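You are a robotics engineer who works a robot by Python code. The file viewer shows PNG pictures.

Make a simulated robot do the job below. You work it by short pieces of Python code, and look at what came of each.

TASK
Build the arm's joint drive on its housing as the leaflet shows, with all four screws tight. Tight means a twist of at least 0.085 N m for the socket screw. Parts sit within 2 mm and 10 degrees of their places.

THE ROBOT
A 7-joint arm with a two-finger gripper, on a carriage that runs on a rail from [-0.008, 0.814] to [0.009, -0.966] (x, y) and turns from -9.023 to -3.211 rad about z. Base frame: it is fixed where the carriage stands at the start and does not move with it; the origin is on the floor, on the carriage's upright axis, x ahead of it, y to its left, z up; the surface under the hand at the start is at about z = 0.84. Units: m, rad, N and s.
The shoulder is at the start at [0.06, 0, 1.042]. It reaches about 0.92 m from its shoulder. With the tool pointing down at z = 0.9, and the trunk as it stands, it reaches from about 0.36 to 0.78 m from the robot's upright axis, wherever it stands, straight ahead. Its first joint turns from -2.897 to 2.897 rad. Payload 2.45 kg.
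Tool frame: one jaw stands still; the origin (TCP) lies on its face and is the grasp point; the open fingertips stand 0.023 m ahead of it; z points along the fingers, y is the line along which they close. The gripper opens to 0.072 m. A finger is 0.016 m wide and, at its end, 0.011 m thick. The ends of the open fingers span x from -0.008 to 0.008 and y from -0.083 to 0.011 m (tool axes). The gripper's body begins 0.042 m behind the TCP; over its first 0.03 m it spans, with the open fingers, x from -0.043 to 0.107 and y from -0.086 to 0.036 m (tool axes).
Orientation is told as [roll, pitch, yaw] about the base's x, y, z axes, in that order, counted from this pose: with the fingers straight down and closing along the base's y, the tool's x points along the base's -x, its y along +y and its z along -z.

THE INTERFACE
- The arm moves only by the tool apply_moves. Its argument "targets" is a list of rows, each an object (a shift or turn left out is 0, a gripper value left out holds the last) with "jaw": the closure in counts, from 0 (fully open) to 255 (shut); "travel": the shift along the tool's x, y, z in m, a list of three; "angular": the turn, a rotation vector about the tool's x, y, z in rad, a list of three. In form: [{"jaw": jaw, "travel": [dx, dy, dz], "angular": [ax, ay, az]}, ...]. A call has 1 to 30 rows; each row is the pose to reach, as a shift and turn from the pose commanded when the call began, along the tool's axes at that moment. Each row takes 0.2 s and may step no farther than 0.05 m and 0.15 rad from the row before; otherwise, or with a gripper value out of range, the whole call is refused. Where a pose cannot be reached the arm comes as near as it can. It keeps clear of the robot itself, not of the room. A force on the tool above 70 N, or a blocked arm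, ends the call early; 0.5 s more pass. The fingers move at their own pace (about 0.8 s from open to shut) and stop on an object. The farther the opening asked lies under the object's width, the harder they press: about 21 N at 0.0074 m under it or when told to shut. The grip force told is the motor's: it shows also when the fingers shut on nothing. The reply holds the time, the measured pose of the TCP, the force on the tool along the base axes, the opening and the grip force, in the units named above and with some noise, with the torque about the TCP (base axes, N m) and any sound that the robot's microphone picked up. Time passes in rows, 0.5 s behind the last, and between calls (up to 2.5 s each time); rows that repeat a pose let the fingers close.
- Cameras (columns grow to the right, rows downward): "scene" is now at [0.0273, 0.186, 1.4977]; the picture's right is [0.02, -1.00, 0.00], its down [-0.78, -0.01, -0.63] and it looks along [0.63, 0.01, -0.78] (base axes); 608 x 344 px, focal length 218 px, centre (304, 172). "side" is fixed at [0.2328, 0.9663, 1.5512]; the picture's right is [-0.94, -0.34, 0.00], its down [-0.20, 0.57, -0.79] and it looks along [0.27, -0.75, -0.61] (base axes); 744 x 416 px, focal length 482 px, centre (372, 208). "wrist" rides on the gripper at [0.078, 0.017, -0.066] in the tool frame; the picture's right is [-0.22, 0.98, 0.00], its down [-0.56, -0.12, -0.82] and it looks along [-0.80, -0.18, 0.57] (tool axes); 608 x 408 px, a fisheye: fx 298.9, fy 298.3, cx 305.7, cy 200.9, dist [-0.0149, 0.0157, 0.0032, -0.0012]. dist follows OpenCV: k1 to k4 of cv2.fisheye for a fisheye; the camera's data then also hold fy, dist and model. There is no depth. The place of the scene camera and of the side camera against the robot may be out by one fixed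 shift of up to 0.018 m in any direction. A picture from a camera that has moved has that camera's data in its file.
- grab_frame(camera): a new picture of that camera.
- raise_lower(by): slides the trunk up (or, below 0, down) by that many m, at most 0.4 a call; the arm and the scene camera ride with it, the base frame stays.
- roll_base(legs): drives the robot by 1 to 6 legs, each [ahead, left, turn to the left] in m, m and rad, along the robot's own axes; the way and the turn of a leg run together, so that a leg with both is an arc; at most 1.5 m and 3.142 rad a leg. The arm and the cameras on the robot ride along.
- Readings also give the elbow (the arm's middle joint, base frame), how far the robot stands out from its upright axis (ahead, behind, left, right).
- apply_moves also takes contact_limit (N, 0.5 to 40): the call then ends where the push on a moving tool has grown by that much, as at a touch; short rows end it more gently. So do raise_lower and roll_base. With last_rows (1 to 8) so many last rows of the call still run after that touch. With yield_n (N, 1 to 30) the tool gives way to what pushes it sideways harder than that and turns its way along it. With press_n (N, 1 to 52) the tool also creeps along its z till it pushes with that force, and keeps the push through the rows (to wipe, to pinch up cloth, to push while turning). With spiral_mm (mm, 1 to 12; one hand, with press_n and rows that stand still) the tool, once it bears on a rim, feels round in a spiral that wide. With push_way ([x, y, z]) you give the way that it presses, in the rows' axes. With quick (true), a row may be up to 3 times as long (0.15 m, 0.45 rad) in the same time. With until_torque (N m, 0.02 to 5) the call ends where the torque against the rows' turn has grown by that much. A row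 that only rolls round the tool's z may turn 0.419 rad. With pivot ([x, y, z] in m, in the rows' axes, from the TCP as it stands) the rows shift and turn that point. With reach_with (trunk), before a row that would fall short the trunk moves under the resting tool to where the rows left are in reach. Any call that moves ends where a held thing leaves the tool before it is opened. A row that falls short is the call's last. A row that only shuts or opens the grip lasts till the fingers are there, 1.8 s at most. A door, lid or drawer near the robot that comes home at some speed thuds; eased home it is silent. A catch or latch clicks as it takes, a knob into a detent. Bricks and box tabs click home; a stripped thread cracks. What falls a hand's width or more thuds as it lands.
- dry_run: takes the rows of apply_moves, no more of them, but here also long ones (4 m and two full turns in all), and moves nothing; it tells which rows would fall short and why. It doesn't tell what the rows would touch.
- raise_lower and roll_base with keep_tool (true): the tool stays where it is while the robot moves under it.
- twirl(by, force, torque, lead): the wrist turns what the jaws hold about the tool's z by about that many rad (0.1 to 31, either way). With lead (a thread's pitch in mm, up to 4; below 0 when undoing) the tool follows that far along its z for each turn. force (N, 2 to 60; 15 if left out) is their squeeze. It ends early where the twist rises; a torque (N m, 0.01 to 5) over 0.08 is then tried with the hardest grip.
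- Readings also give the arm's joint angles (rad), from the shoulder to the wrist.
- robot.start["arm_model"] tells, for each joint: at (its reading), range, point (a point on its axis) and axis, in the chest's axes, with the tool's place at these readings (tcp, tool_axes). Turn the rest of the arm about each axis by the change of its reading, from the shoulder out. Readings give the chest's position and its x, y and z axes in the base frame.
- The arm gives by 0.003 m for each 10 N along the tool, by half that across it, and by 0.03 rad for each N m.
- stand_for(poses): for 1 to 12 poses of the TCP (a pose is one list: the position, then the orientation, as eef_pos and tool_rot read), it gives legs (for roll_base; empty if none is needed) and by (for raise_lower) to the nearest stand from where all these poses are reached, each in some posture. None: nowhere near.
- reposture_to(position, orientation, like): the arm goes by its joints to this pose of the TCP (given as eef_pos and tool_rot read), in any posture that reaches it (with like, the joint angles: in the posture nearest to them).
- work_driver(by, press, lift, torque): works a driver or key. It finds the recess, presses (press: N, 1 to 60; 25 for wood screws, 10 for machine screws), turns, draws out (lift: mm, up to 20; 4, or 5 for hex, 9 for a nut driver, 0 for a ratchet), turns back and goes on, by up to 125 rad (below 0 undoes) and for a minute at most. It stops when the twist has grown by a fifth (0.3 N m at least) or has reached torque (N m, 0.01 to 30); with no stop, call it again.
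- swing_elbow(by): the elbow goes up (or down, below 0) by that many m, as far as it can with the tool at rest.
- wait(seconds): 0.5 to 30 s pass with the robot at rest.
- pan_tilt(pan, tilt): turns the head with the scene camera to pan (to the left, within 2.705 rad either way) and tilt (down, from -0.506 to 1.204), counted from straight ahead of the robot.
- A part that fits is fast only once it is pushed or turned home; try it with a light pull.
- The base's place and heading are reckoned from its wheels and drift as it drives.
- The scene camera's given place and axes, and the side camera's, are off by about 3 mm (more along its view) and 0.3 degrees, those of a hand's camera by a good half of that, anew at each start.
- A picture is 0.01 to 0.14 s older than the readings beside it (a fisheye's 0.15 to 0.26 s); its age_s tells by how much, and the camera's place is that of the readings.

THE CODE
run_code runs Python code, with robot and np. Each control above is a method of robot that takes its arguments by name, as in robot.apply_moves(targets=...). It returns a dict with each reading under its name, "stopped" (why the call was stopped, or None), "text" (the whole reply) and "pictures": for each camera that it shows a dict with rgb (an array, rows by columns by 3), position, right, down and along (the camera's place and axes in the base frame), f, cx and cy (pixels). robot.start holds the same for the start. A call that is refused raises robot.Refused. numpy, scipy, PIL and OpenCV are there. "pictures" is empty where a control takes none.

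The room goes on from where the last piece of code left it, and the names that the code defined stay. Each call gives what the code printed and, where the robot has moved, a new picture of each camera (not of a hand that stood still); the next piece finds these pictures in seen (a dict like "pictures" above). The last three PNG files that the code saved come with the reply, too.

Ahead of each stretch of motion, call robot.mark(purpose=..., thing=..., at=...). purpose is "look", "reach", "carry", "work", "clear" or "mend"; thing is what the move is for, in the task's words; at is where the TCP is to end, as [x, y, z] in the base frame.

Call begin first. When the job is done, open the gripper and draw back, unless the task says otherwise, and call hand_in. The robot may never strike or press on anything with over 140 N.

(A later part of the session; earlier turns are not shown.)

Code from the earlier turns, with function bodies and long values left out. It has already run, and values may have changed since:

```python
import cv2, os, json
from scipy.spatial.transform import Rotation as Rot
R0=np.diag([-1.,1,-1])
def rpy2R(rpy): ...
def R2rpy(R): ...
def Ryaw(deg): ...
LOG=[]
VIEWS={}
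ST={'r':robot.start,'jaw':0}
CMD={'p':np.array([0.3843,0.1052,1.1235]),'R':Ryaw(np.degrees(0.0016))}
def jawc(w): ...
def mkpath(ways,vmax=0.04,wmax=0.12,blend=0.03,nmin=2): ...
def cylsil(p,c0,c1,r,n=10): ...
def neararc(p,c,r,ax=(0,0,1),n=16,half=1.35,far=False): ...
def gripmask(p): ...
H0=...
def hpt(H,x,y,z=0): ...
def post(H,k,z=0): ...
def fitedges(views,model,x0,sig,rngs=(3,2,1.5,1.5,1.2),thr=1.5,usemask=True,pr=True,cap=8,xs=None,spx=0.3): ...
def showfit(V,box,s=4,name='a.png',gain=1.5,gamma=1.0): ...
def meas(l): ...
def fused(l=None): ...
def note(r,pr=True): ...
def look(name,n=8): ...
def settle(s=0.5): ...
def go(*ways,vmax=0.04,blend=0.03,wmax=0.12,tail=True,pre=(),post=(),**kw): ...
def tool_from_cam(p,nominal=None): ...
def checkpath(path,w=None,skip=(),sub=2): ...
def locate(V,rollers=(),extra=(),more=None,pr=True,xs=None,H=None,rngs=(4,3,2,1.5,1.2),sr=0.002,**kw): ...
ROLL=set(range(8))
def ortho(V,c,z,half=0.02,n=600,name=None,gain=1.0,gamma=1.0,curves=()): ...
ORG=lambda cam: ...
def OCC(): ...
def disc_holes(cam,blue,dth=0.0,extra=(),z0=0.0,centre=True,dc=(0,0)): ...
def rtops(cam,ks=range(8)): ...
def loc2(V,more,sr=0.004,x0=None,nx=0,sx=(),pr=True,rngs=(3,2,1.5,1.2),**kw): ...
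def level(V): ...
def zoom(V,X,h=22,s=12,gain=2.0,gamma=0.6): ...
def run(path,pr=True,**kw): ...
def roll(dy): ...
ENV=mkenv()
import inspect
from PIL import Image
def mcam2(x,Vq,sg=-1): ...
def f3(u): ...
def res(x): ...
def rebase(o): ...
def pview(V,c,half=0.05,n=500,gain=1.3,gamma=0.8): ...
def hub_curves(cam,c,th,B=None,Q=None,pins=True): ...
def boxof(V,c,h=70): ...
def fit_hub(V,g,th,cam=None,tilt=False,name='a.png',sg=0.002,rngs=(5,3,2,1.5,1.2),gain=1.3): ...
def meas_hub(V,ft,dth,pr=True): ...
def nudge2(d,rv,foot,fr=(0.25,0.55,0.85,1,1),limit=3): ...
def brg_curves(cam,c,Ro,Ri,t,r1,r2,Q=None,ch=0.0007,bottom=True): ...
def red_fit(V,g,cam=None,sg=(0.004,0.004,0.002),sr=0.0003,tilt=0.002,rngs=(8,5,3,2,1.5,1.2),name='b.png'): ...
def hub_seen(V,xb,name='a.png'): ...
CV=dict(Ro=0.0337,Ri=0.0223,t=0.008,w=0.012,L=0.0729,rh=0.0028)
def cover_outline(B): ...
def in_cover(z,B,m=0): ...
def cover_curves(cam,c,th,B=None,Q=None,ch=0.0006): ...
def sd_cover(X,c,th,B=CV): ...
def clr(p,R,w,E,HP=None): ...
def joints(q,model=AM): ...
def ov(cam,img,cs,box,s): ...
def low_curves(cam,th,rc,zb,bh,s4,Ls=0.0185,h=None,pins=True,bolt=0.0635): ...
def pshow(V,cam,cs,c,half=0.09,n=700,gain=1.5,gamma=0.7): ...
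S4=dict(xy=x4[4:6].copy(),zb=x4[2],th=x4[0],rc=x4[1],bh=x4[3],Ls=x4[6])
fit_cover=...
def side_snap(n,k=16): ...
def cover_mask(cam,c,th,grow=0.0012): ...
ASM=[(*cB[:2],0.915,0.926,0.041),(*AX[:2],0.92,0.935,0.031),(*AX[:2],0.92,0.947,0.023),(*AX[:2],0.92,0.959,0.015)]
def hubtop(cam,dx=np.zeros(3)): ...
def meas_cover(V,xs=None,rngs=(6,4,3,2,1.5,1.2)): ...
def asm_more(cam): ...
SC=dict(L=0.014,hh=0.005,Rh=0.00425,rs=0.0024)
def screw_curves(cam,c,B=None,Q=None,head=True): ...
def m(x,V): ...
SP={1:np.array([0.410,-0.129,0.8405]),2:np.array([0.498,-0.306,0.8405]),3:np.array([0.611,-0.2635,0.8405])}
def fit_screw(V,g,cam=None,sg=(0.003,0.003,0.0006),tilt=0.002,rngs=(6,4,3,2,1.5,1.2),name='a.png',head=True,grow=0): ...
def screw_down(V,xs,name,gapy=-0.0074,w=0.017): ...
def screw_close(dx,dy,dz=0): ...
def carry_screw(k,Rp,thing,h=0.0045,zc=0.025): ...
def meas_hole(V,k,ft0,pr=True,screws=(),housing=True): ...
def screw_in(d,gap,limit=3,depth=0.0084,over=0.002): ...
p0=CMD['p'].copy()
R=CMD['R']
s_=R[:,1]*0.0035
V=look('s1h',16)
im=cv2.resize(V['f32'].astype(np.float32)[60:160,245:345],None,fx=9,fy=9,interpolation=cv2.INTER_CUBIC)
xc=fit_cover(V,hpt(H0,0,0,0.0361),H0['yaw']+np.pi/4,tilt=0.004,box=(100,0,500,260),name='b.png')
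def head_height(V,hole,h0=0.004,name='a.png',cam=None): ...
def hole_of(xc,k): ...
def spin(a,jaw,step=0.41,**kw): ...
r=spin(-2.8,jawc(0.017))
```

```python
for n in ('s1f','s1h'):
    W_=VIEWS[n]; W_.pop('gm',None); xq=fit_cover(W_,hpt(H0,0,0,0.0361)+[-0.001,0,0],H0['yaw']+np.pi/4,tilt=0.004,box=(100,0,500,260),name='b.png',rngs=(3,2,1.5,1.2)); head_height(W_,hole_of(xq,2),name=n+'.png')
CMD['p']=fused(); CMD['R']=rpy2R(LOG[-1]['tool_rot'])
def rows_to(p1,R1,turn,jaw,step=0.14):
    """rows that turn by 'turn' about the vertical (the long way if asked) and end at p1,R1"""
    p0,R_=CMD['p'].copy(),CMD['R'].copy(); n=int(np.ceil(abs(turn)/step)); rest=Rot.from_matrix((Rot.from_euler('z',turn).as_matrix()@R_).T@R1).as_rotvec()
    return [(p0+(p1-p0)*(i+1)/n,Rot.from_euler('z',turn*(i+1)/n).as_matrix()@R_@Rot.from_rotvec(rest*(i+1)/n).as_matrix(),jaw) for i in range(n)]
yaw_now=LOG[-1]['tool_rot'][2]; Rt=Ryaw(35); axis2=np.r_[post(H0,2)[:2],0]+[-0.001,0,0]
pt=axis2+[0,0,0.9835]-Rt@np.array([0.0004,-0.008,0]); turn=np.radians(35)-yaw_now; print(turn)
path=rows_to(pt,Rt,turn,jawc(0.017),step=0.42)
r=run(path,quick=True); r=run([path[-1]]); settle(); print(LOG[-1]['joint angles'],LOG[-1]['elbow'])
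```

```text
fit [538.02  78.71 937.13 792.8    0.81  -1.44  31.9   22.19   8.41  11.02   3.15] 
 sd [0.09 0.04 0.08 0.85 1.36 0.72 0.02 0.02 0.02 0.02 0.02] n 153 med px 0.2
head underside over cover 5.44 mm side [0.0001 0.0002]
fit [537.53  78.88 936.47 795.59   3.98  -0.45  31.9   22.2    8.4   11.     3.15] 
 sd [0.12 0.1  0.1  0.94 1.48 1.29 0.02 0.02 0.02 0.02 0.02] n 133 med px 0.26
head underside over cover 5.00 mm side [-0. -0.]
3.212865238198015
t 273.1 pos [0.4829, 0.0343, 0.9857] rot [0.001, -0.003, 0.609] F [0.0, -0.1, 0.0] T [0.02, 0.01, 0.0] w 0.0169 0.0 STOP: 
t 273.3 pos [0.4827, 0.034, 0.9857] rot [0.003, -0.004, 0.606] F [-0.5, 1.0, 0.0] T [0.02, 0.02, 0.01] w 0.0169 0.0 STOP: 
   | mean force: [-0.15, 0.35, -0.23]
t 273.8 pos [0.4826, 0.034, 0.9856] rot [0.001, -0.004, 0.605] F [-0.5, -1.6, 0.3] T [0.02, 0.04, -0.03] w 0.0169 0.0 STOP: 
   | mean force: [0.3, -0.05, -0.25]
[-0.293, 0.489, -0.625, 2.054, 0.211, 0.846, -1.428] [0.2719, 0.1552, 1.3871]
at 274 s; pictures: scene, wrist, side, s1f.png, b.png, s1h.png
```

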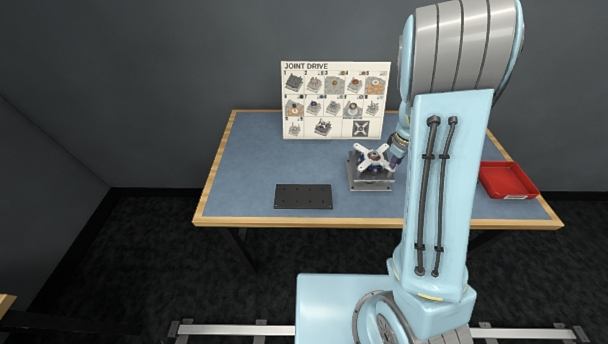

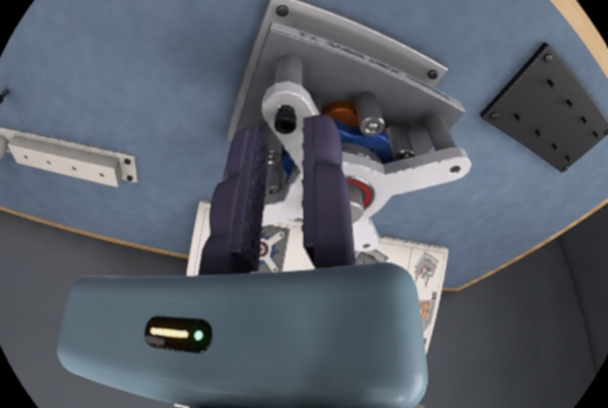

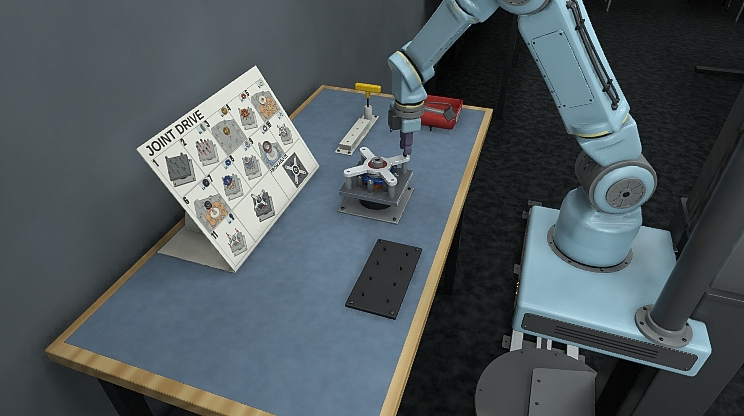

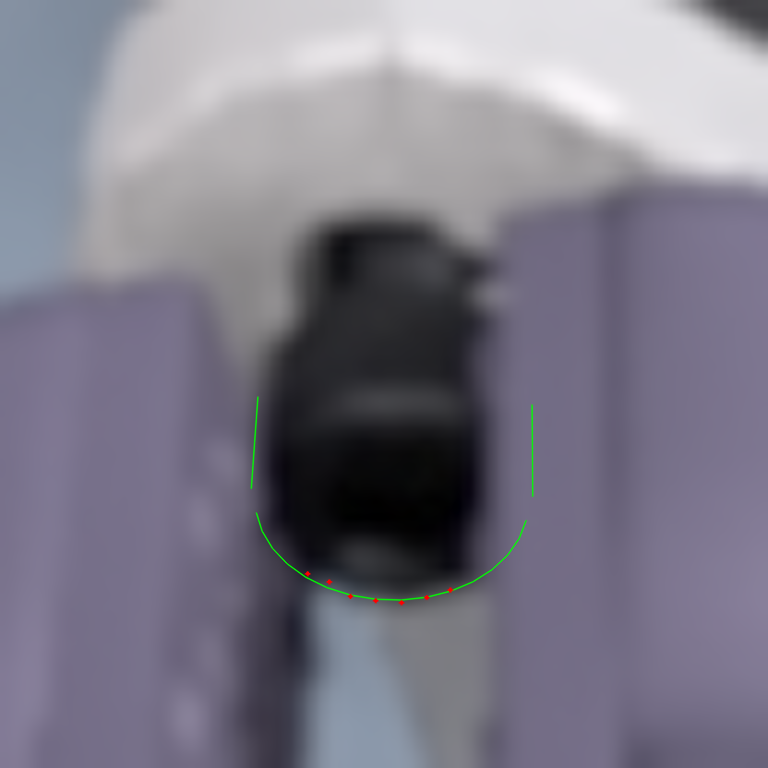

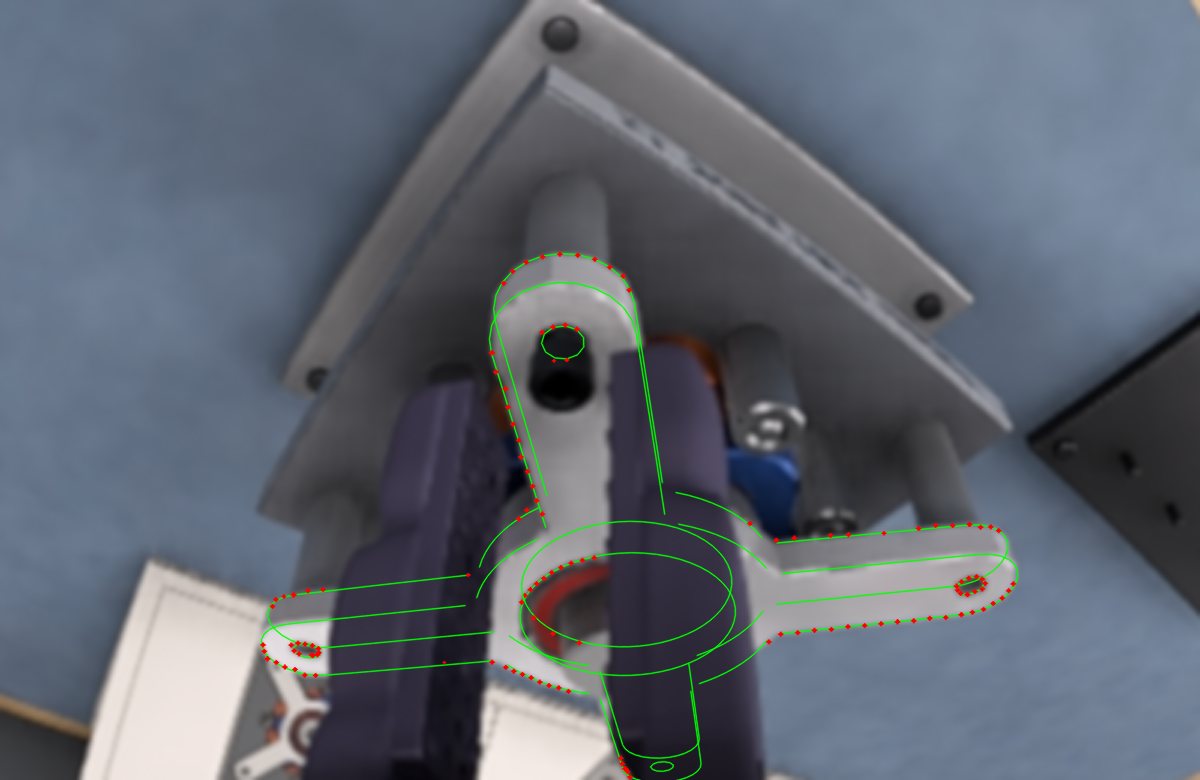

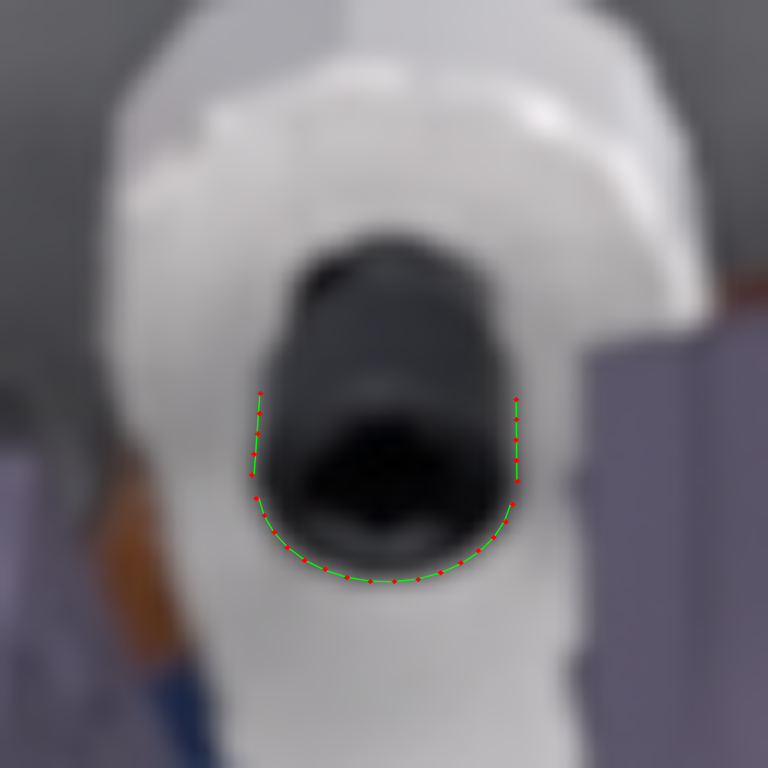

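```python
CMD['R']=rpy2R([0.001,-0.004,0.607])@np.eye(3)
LOG[-1]['cmd']=(CMD['p'].copy(),CMD['R'].copy())
def see_head(name,k,h0,tilt=0.004):
    V=look(name,16); xq=fit_cover(V,hpt(H0,0,0,0.0361)+[-0.001,0,0],H0['yaw']+np.pi/4,tilt=tilt,box=(100,0,500,260),name='b.png',rngs=(5,3,2,1.5,1.2)); hole=hole_of(xq,k); x=head_height(V,hole,h0)
    tp,tR=V['fp']; c=np.r_[x[:2],hole[2]+x[2]]; print('head underside in tool',tR.T@(c-tp),'cover',xq[:3]-hpt(H0,0,0),np.degrees(xq[3]-H0['yaw'])-45); return V,c,x[2]
V,c,hh=see_head('s1i',2,0.005)
```

```text
s1i cmd [0.4824 0.0338 0.9835] fused [0.4818 0.0342 0.9848] [ 0.002  -0.0038  0.6028]
fit [537.96  78.21 937.07 789.48  -1.38  -1.46  31.9   22.2    8.41  11.01   3.15] 
 sd [0.12 0.1  0.13 1.17 1.65 0.87 0.02 0.02 0.02 0.02 0.02] n 136 med px 0.25
head underside over cover 4.78 mm side [0.0001 0.0001]
head underside in tool [ 0.0005 -0.0092  0.0346] cover [-0.0007 -0.0008  0.0366] -0.2816134442699436
at 274 s; pictures: b.png, a.png
```

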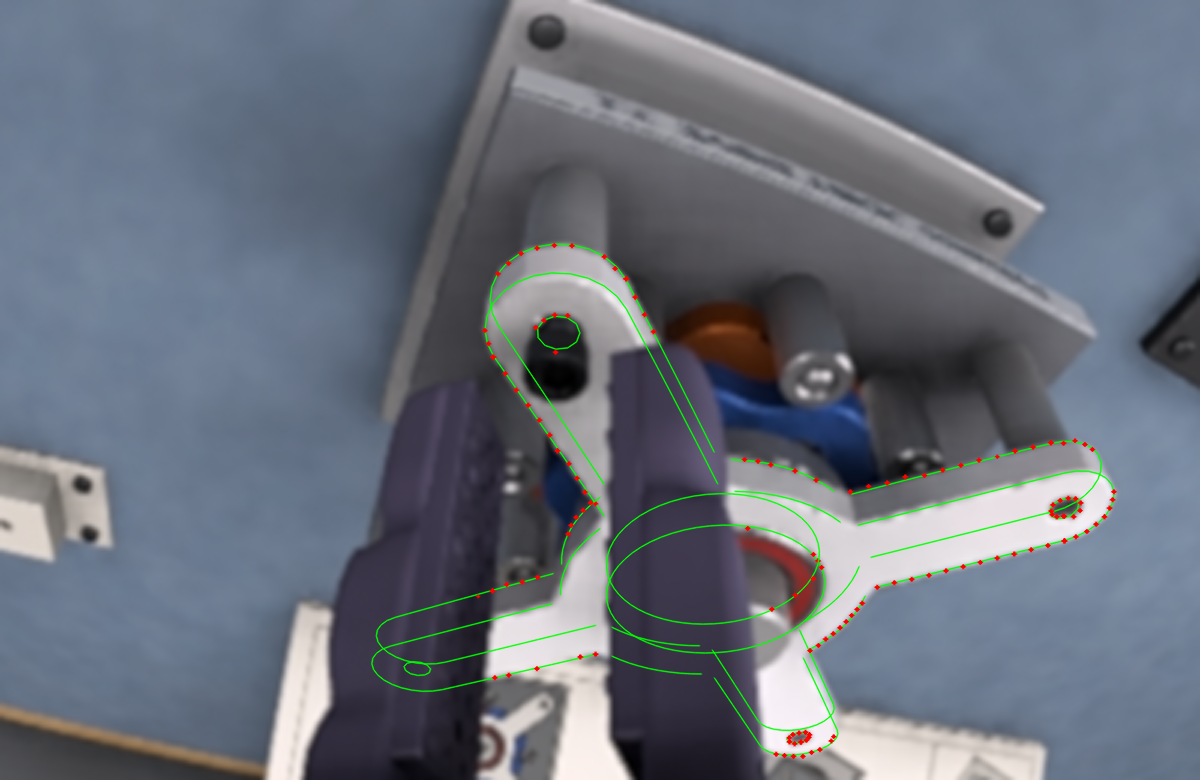

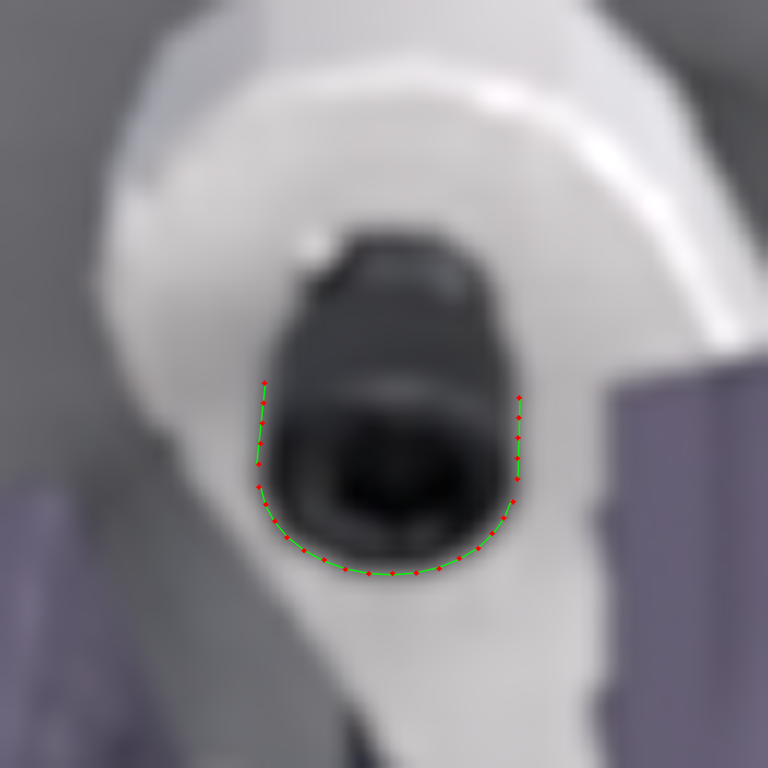

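```python
tp,tR=V['fp']; hd=tR.T@(c-tp)
AXS=fused()*0.5+CMD['p']*0.5+tR@(hd+[-0.0004,0.00045,0]); ZT_=AXS[2]-hh+0.0233+0.0019; print(AXS,ZT_)
def spose(psi,gap,z,A=None):
    A=AXS if A is None else A; R=Rot.from_euler('z',psi).as_matrix()@R0; return np.r_[A[:2],z]-R@np.array([0,-0.0043-gap,0]),R
def arc(psi0,psi1,gap,z0,z1,jaw,step=0.42):
    n=int(np.ceil(abs(psi1-psi0)/step)); return [(*spose(psi0+(psi1-psi0)*(i+1)/n,gap,z0+(z1-z0)*(i+1)/n),jaw) for i in range(n)]
def status():
    l=LOG[-1]; print('q',l['joint angles'],'elbow',l['elbow'],'eef-cmd',(np.array(l['eef_pos'])-CMD['p']).round(4))
JO=jawc(0.0155); P0_=np.radians(88)
robot.mark(purpose='reach',thing='first screw',at=list(spose(P0_,0,ZT_)[0]))
path=arc(np.radians(35),P0_,0.0035,CMD['p'][2],CMD['p'][2]-0.005,JO,step=0.145)
path+=[(*spose(P0_,0.003,z),JO) for z in (ZT_+0.005,ZT_+0.002,ZT_)]
r=run(path,contact_limit=5); status()
if not r['stopped']:
    robot.mark(purpose='work',thing='first screw',at=list(spose(P0_-3.8,0,ZT_-0.0007)[0]))
    path=[(*spose(P0_,0.0003,ZT_),JO),(*spose(P0_,0.0003,ZT_),255)]; r=run(path); status()
    path=arc(P0_,P0_-3.8,0,ZT_-0.0004,ZT_-0.001,255); r=run(path+[path[-1]]*2,quick=True); status()
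```

```text
[0.4869 0.027  0.9499] 0.9703639028561947
t 276.2 pos [0.4799, 0.0266, 0.9713] rot [0.006, 0.0, 1.53] F [0.1, -0.1, -0.5] T [-0.03, 0.03, 0.03] w 0.0162 0.0 STOP: 
q [-0.075, 0.466, -0.354, 2.068, 0.059, 0.761, -2.176] elbow [0.2737, 0.1182, 1.3896] eef-cmd [ 0.0003 -0.0007  0.0009]
t 276.9 pos [0.4852, 0.0281, 0.9703] rot [0.006, 0.0, 1.529] F [3.3, -0.4, -0.6] T [0.01, -0.04, 0.0] w 0.0089 21.5 STOP: 
q [-0.075, 0.471, -0.353, 2.056, 0.058, 0.766, -2.176] elbow [0.2758, 0.1169, 1.3885] eef-cmd [ 0.0029  0.0009 -0.0001]
t 279.4 pos [0.4914, 0.0233, 0.9704] rot [0.002, 0.0, -2.267] F [3.5, -2.5, 1.1] T [-0.03, -0.05, 0.0] w 0.0085 20.5 STOP: 
   | mean force: [4.02, -2.0, 0.13]
q [-0.672, 0.984, -1.384, 2.035, 0.7, 1.386, 0.667] elbow [0.349, 0.2973, 1.2625] eef-cmd [ 0.0012 -0.001   0.001 ]
at 279 s; pictures: scene, wrist, side
```

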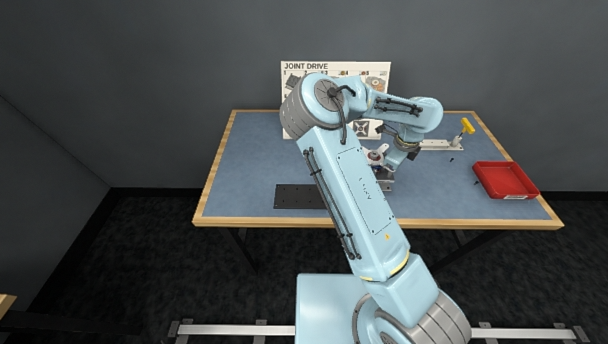

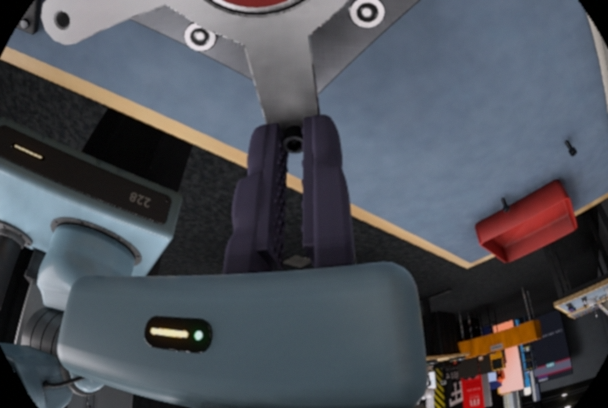

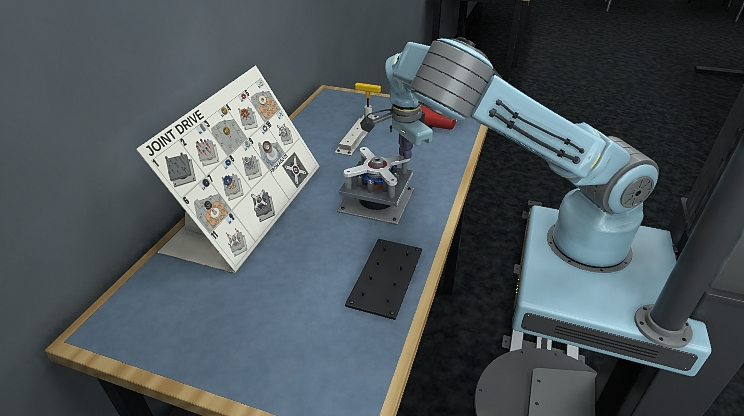

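```python
AXS=AXS+[0.0015,-0.0006,0]; psi=P0_-3.8
z0=LOG[-1]['eef_pos'][2]
r=run([(*spose(psi,0,ZT_+z),255) for z in (0.0005,0.002,0.0028,0.0028,0.0028)],contact_limit=5); status(); print(LOG[-1]['eef_pos'][2]-z0)
```

```text
t 280.5 pos [0.4915, 0.0232, 0.9704] rot [-0.002, 0.0, -2.264] F [-0.7, -0.4, -0.4] T [-0.03, -0.01, 0.0] w 0.0085 20.6 STOP: stopped in row 3: the force on the tool changed by as much as was asked; the commanded pose now lies on the row's line, as far along as the tool got
q [-0.668, 0.984, -1.382, 2.032, 0.695, 1.388, 0.667] elbow [0.352, 0.2996, 1.2631] eef-cmd [-0.0002 -0.0005 -0.    ]
0.0
at 280 s; pictures: scene, wrist, side
```

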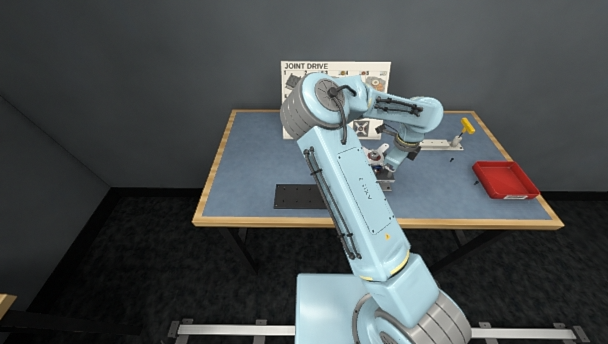

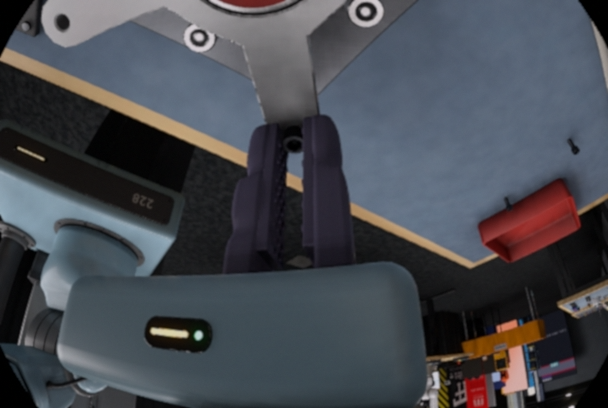

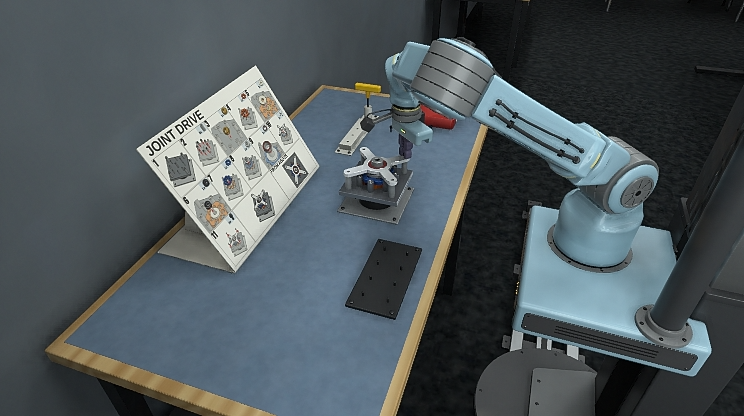

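```python
PA=np.radians(112); PB=PA-4.3
def back(psi,to=None):
    to=PA if to is None else to; p,R=CMD['p'].copy(),CMD['R'].copy()
    return [(p,R,JO),(*spose(psi,0.003,ZT_),JO)]+arc(psi,to,0.003,ZT_,ZT_,JO,step=0.44)
def fwd(to=None,frm=None,step=0.44):
    to=PB if to is None else to; frm=PA if frm is None else frm
    a=arc(frm,to,0,ZT_,ZT_-0.0005,255,step=step); return [(*spose(frm,0.0002,ZT_),JO),(*spose(frm,0.0002,ZT_),255)]+a+[a[-1]]
robot.mark(purpose='work',thing='first screw',at=list(spose(PB,0,ZT_)[0]))
for i in range(3):
    r=run(back(psi)+fwd(),quick=True); psi=PB; status()
    if r['stopped']: break
if not r['stopped']:
    r=run(back(psi),quick=True); settle(); status(); V,c,hh=see_head('s1j',2,0.003)
```

```text
t 286.1 pos [0.4916, 0.0233, 0.9699] rot [-0.004, -0.003, -2.352] F [-4.2, 1.9, 1.4] T [0.02, 0.14, -0.02] w 0.0085 20.5 STOP: 
q [-0.668, 0.995, -1.388, 2.026, 0.691, 1.401, 0.747] elbow [0.3528, 0.2975, 1.2572] eef-cmd [ 0.0001 -0.0001  0.    ]
t 292.4 pos [0.4919, 0.0235, 0.97] rot [-0.004, 0.0, -2.351] F [-5.5, 1.5, 0.1] T [0.05, 0.08, -0.01] w 0.0085 21.0 STOP: 
q [-0.665, 0.988, -1.379, 2.028, 0.695, 1.396, 0.749] elbow [0.3563, 0.2954, 1.2626] eef-cmd [0.0004 0.0001 0.0001]
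t 298.6 pos [0.4917, 0.0235, 0.9707] rot [-0.003, 0.001, -2.353] F [-1.2, -0.5, 0.4] T [0.02, -0.03, -0.02] w 0.0085 20.6 STOP: 
q [-0.668, 0.991, -1.386, 2.03, 0.696, 1.4, 0.745] elbow [0.3532, 0.2994, 1.2616] eef-cmd [0.0002 0.0001 0.0008]
t 301.8 pos [0.4817, 0.0234, 0.969] rot [0.008, 0.0, 1.962] F [-0.2, -0.1, 0.1] T [-0.03, -0.04, 0.05] w 0.0156 0.1 STOP: 
t 302.3 pos [0.4842, 0.0241, 0.9693] rot [0.007, -0.001, 1.956] F [0.9, 0.2, -0.7] T [-0.03, -0.04, 0.0] w 0.0156 0.0 STOP: 
   | mean force: [0.18, 0.13, 0.13]
q [0.059, 0.459, -0.192, 2.058, -0.058, 0.747, -2.489] elbow [0.2756, 0.0953, 1.3888] eef-cmd [ 0.0026  0.0004 -0.0011]
s1j cmd [0.4816 0.0237 0.9704] fused [0.4813 0.0243 0.9699] [ 0.0073 -0.0011  1.9546]
fit [537.52  81.03 936.5  823.25   2.72   2.73  31.9   22.19   8.42  11.03   3.14] 
 sd [0.05 0.09 0.07 0.7  0.67 0.91 0.02 0.02 0.02 0.02 0.02] n 184 med px 0.27
head underside over cover 1.36 mm side [-0.0003 -0.    ]
head underside in tool [-0.0006 -0.0072  0.0236] cover [-0.0012  0.002   0.036 ] 1.6528562378418812
at 302 s; pictures: scene, wrist, side, b.png, a.png
```

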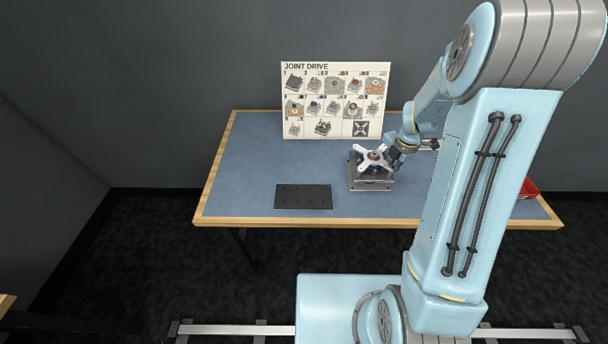

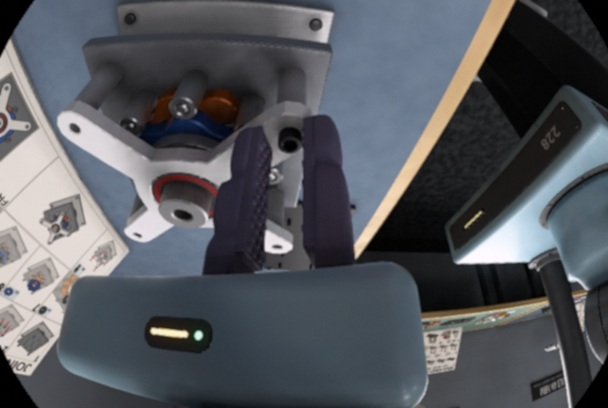

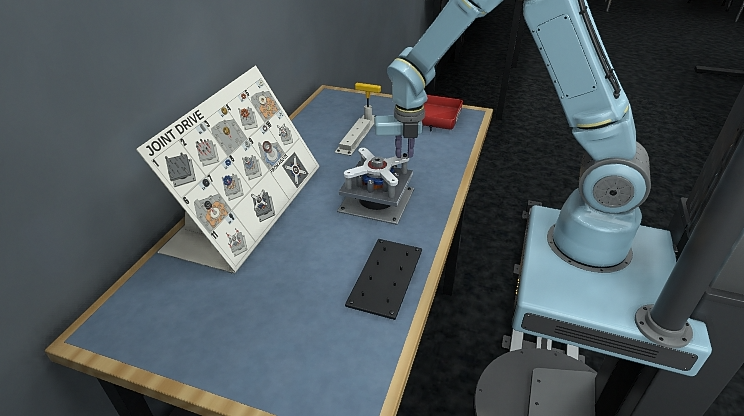

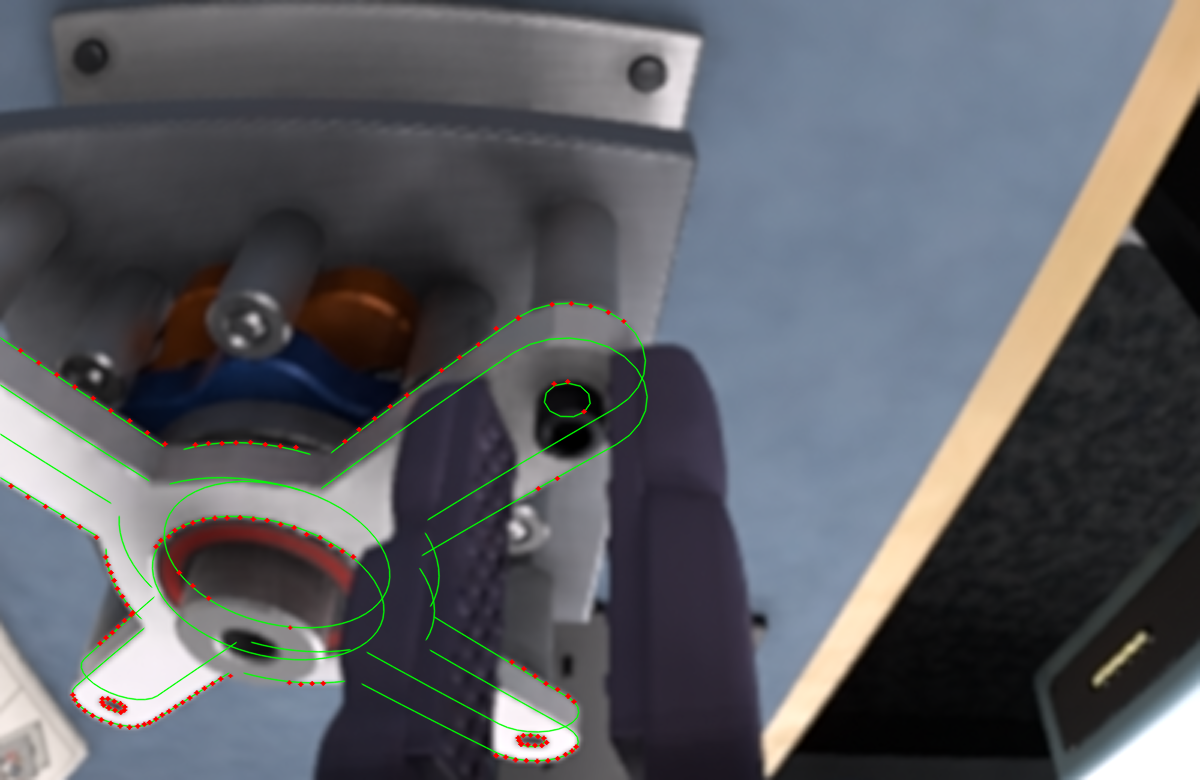

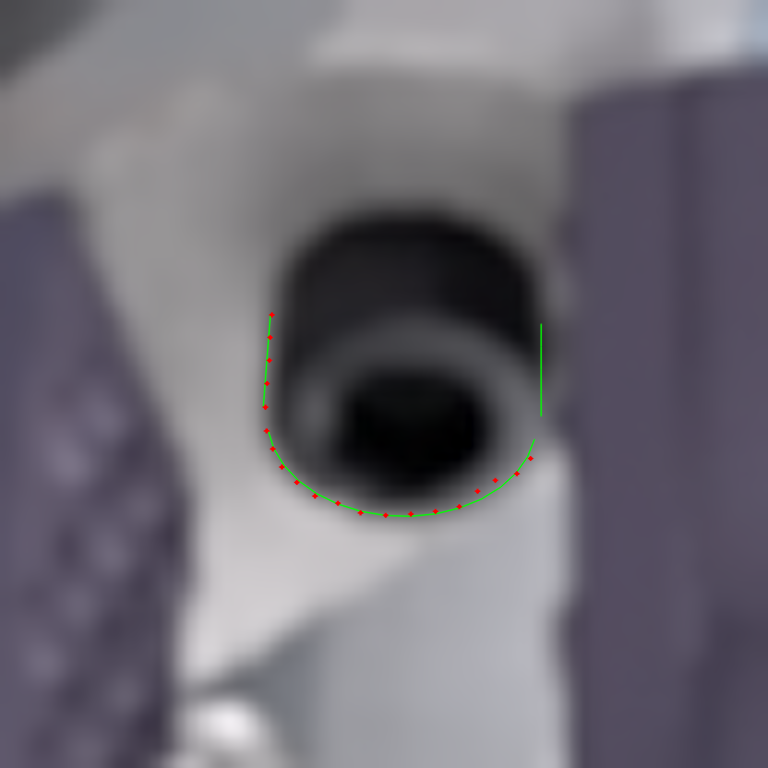

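```python
def cover_vs_housing(V,name='c.png',k=None):
    V.pop('gm',None); xc=fit_cover(V,hpt(H0,0,0,0.0361)+[-0.001,0,0],H0['yaw']+np.pi/4,tilt=0.004,box=(100,0,500,260),name='t.png',rngs=(7,5,3,2,1.5,1.2))
    V['gm']=gripmask(dict(rgb=V['rgb']))|cover_mask(V,xc[:3],xc[3])
    dy=H0['yaw']+np.pi/4-xc[3]; Q=Rot.from_euler('z',dy).as_matrix(); dt=hpt(H0,0,0,0.0361)+Q@(V['position']-xc[:3])-V['position']
    def more(cam):
        out=asm_more(cam); bh=S4['bh']; Pp=lambda a,b,z: np.r_[hpt(H0,a,b)[:2],z]
        return out
    locate(V,rollers=ROLL,xs=np.r_[dt,0,0,dy],rngs=(4,3,2,1.5,1.2),extra=ASM,more=more,sr=0.02); showfit(V,(20,0,560,260),s=3,name=name)
    tp,tR=V['fp']; tq,tQ=V['tool']; c=tq+tQ@tR.T@(xc[:3]-tp)-hpt(H0,0,0); a=np.degrees(xc[3]+R2rpy(tQ)[2]-R2rpy(tR)[2]-H0['yaw'])-45
    print('cover vs housing',c,a,'holes vs posts',[(tq+tQ@tR.T@(hole_of(xc,j)-tp)-post(H0,j))[:2].round(4) for j in range(4)]); V.pop('gm')
cover_vs_housing(VIEWS['s1j']); cover_vs_housing(VIEWS['s1i'],'b.png')
```

```text
fit [537.52  81.03 936.5  823.25   2.72   2.73  31.9   22.19   8.42  11.03   3.14] 
 sd [0.05 0.09 0.07 0.7  0.67 0.91 0.02 0.02 0.02 0.02 0.02] n 184 med px 0.27
fit [ -1.03  -0.07   2.13 -13.51  -4.24  -2.19] 
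 sd [0.21 0.29 0.27 2.15 1.23 0.67] n 135 med px 0.22
tool in housing frame [0.4808 0.0234 0.9709] [0.0084 0.013  1.9524]
cover vs housing [-0.0015  0.0005  0.0365] 1.5277086473272945 holes vs posts [array([-0.0029,  0.002 ]), array([-0.0029, -0.0008]), array([-0.0001, -0.0008]), array([-0.0001,  0.002 ])]
fit [537.96  78.21 937.07 789.48  -1.38  -1.46  31.9   22.2    8.41  11.01   3.15] 
 sd [0.12 0.1  0.13 1.17 1.65 0.87 0.02 0.02 0.02 0.02 0.02] n 136 med px 0.25
fit [ 1.23  0.95  2.27 -4.09 15.49 -6.13] 
 sd [0.56 0.39 0.46 2.43 3.39 1.24] n 118 med px 0.22
tool in housing frame [0.4822 0.0344 0.9858] [0.0074 0.0113 0.5967]
cover vs housing [-0.0008 -0.0011  0.0365] -0.6317636915979818 holes vs posts [array([-0.0001, -0.0016]), array([-0.0002, -0.0005]), array([-0.0013, -0.0005]), array([-0.0013, -0.0016])]
at 302 s; pictures: c.png, t.png, b.png
```

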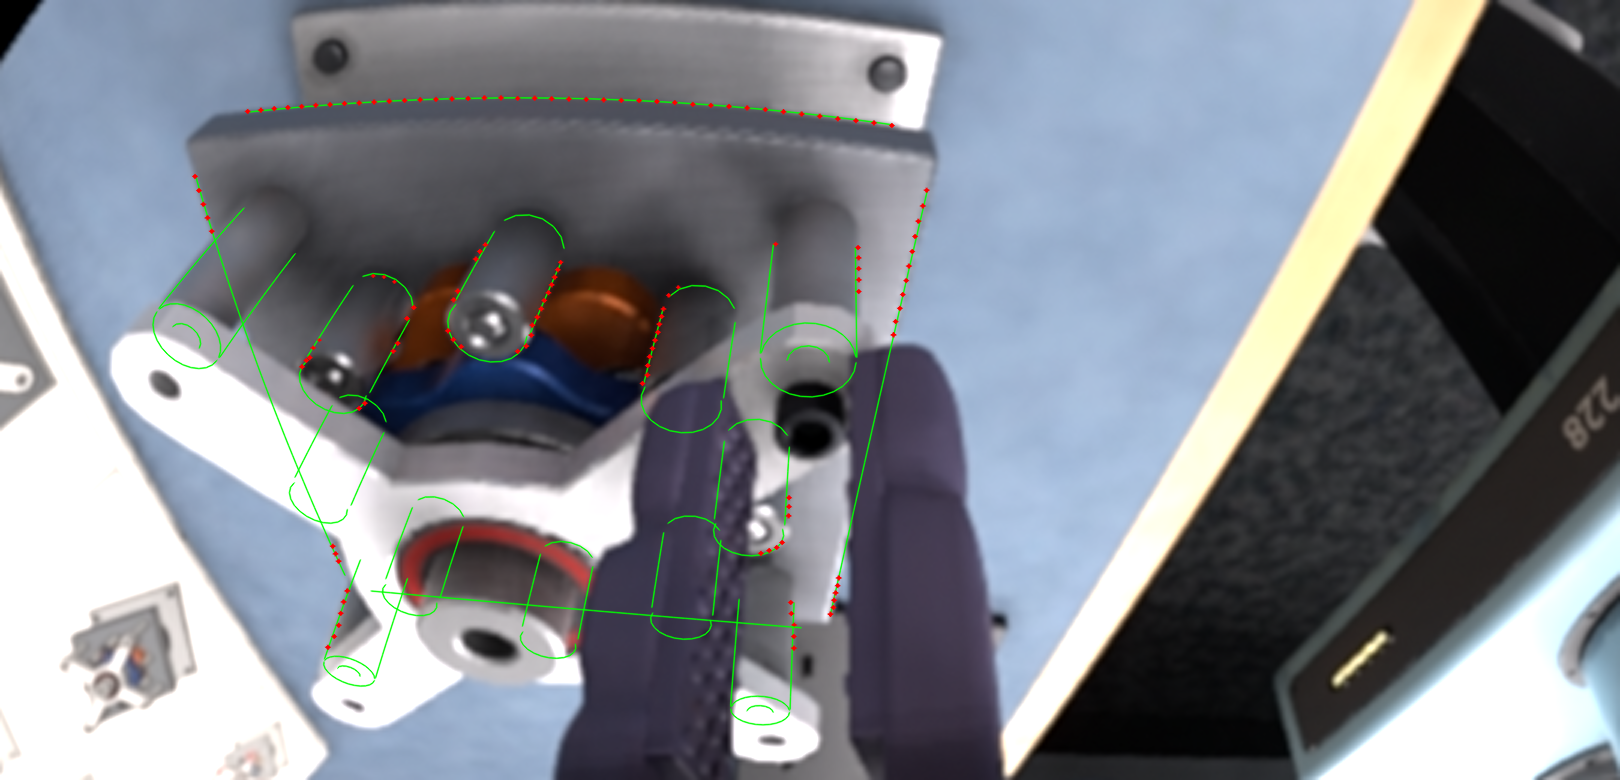

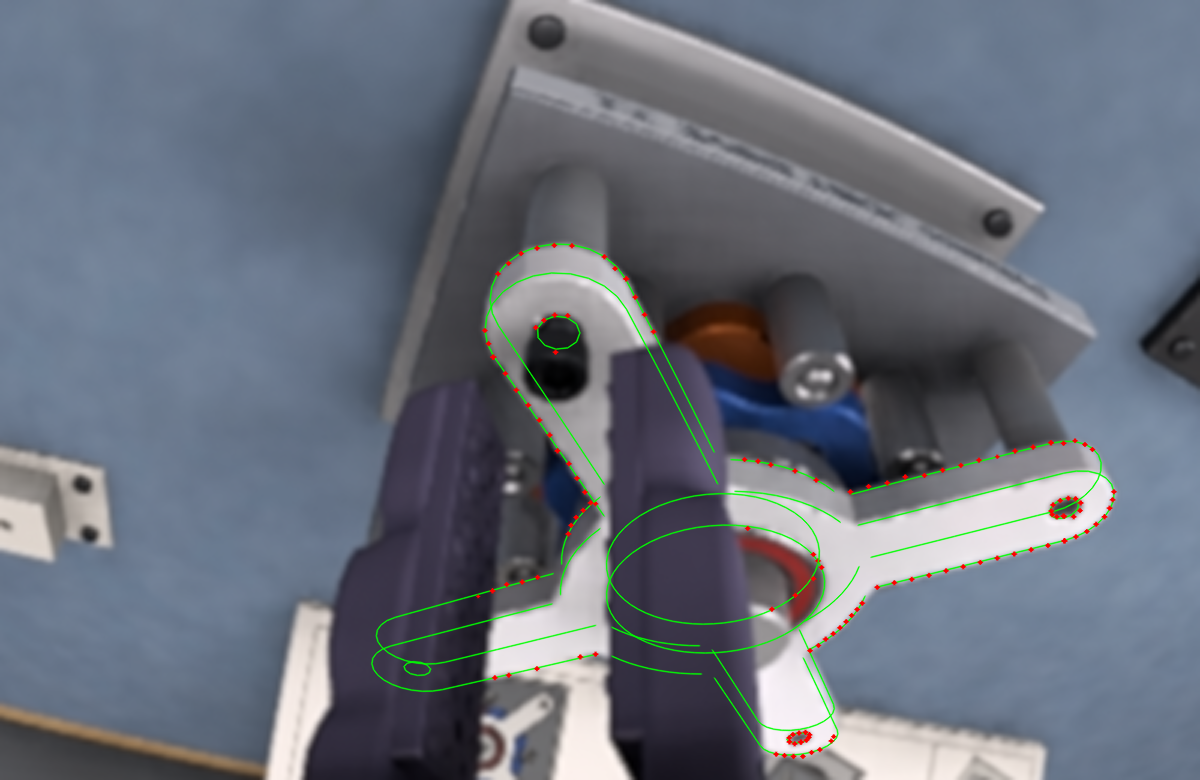

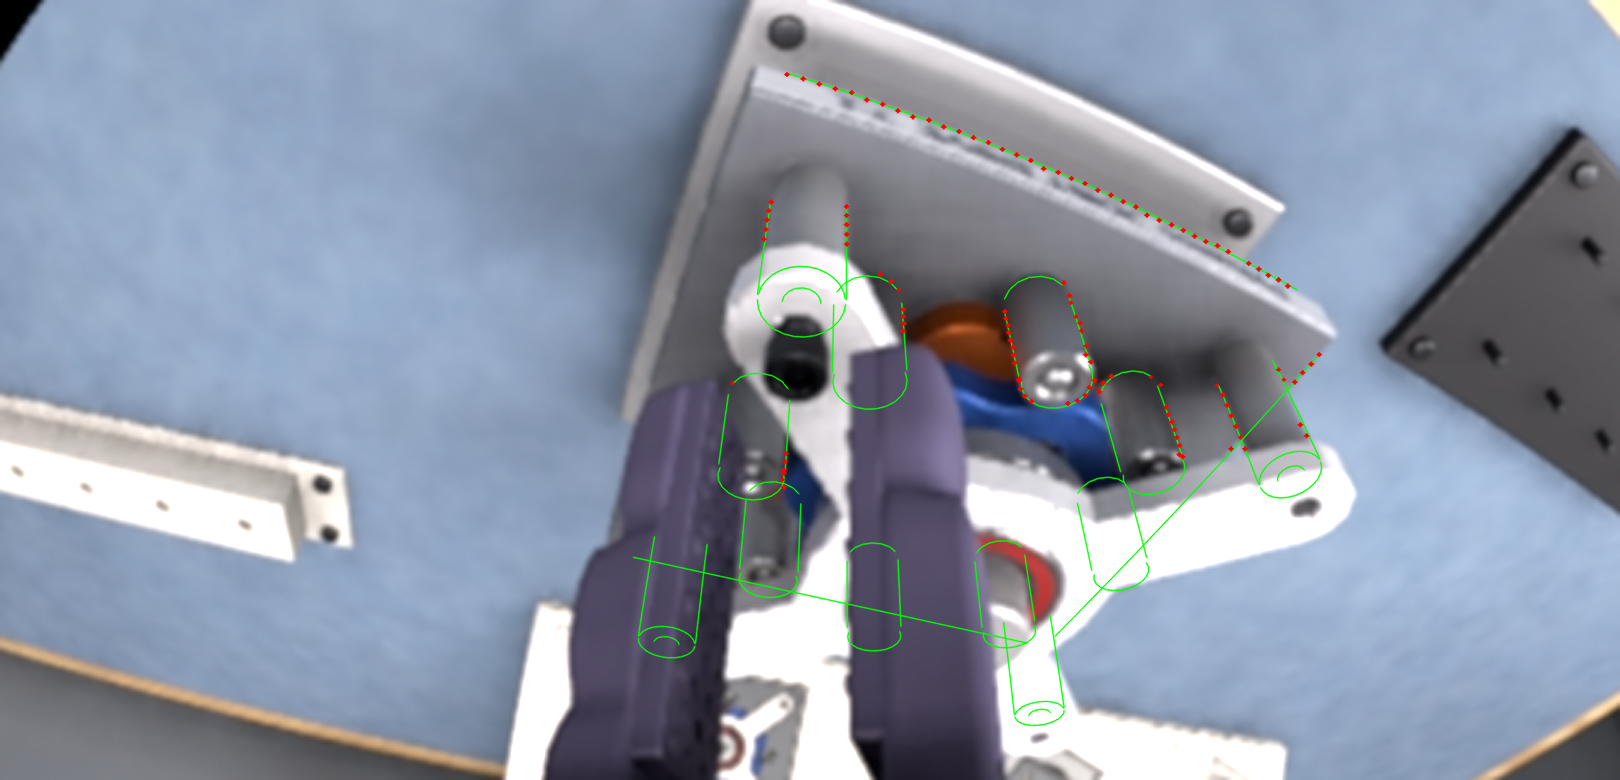

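```python
ZT_+=0.0008; AXS=AXS+[-0.0005,0.0002,0]
robot.mark(purpose='work',thing='first screw',at=list(spose(PB,0,ZT_)[0]))
r=run(fwd(),quick=True); status()
def off_screw(psi,thing):
    p,R=CMD['p'].copy(),CMD['R'].copy(); robot.mark(purpose='clear',thing=thing,at=list(p+[0,0,0.03]))
    return [(p,R,JO),(*spose(psi,0.003,ZT_+0.002),JO)]
def to_screw(n,yaw,psi,thing,via):
    pre=off_screw(psi,'screw in its hole'); run(pre)
    Rs=Ryaw(yaw); pg=SP[n]-Rs@np.array([0.0004,-0.0074,0.038]); ph=pg+[0,0,0.0115]; p0=CMD['p'].copy(); y0=np.degrees(psi); u=(ph-p0)*[1,1,0]; u/=np.linalg.norm(u)
    ways=[(p0+[0,0,0.03],Ryaw(y0+0.08*(yaw-y0)),JO),(np.r_[(p0+(ph-p0)*0.5)[:2],1.005],Ryaw(y0+0.55*(yaw-y0)),jawc(0.017)),(ph-u*0.012+[0,0,0.05],Rs,jawc(0.017)),(ph,Rs)]
    path=mkpath(ways,vmax=0.04,blend=0.02,wmax=0.145); print(len(path)); c=checkpath(path,skip=('table','cover','s1')); assert c>3
    robot.mark(purpose='reach',thing=thing,at=list(pg))
    r=go(*ways,blend=0.02,wmax=0.145); settle(); status()
ENV.pop('s1')
if not r['stopped']:
    to_screw(2,-25,PB,'second screw',None)
    V=look('s2a',16); xs=fit_screw(V,SP[2],rngs=(8,6,4,3,2,1.5,1.2)); tp,tR=V['fp']; print(tR.T@(xs[:3]-tp))
```

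```text
t 305.3 pos [0.4926, 0.0246, 0.9714] rot [0.0, 0.002, -2.353] F [1.8, 1.4, 2.1] T [0.05, 0.02, 0.09] w 0.0081 20.4 STOP: 
q [-0.668, 0.977, -1.377, 2.032, 0.695, 1.384, 0.757] elbow [0.3497, 0.2959, 1.2631] eef-cmd [0.0016 0.001  0.0007]
t 306.3 pos [0.4929, 0.0204, 0.9718] rot [-0.004, -0.003, -2.347] F [-0.1, -0.1, -0.1] T [0.01, 0.0, 0.03] w 0.0158 0.1 STOP: 
17
path clearance (-3.6, 'mov', 'tray', 16, array([ 0.501, -0.299,  0.89 ]))
Traceback (most recent call last):
  File "code158", line 16, in <module>
    to_screw(2,-25,PB,'second screw',None)
    ~~~~~~~~^^^^^^^^^^^^^^^^^^^^^^^^^^^^^^
  File "code158", line 11, in to_screw
    path=mkpath(ways,vmax=0.04,blend=0.02,wmax=0.145); print(len(path)); c=checkpath(path,skip=('table','cover','s1')); assert c>3
                                                                                                                               ^^^
AssertionError
at 306 s; pictures: scene, wrist, side
```

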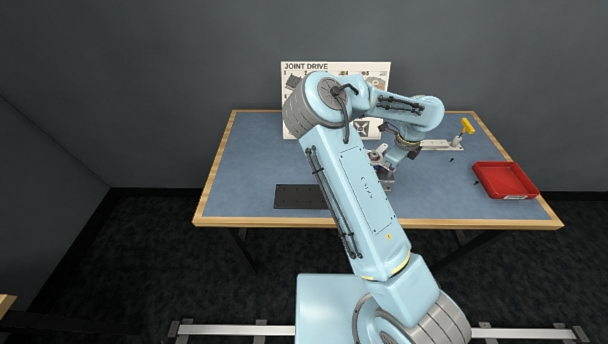

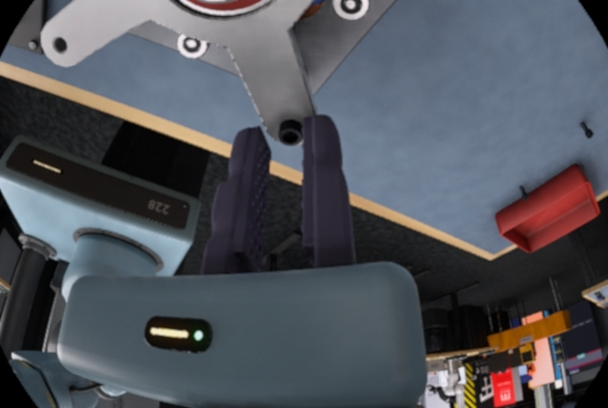

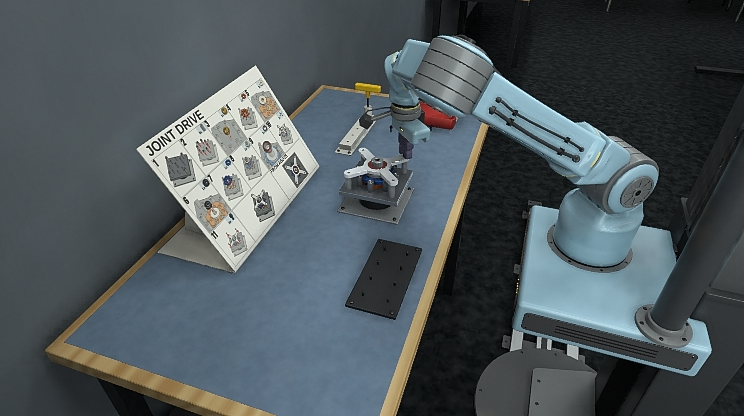

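```python
V=look('s1k',16); xq=fit_cover(V,hpt(H0,0,0,0.0361)+[-0.001,0,0],H0['yaw']+np.pi/4,tilt=0.004,box=(20,0,420,200),name='b.png',rngs=(7,5,3,2,1.5,1.2)); head_height(V,hole_of(xq,2),0.0005)
print(xq[:3]-hpt(H0,0,0),np.degrees(xq[3]-H0['yaw'])-45)
cover_vs_housing(V,'b.png')
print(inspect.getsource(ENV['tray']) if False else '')
Image.fromarray(np.hstack([ortho(VIEWS[n],(0.5,-0.35),0.872,half=0.1,n=600,gain=1.3) for n in ('g1','d1')])).save('c.png')
```

```text
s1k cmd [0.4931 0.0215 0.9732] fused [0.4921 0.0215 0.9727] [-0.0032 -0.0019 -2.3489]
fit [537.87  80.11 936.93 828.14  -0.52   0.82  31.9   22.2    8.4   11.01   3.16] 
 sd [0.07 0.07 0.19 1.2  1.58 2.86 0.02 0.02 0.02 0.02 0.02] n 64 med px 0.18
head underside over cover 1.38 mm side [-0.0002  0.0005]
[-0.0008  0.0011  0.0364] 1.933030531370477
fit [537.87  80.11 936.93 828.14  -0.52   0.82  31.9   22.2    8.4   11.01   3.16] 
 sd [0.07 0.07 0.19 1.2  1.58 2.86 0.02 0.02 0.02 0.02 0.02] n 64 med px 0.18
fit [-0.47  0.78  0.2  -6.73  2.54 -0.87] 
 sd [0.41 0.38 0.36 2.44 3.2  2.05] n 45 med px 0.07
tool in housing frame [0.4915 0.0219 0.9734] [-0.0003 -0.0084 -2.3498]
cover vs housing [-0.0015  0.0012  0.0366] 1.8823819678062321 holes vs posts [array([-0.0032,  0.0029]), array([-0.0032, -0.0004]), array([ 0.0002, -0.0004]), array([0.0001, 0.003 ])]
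at 306 s; pictures: t.png, b.png, c.png
```

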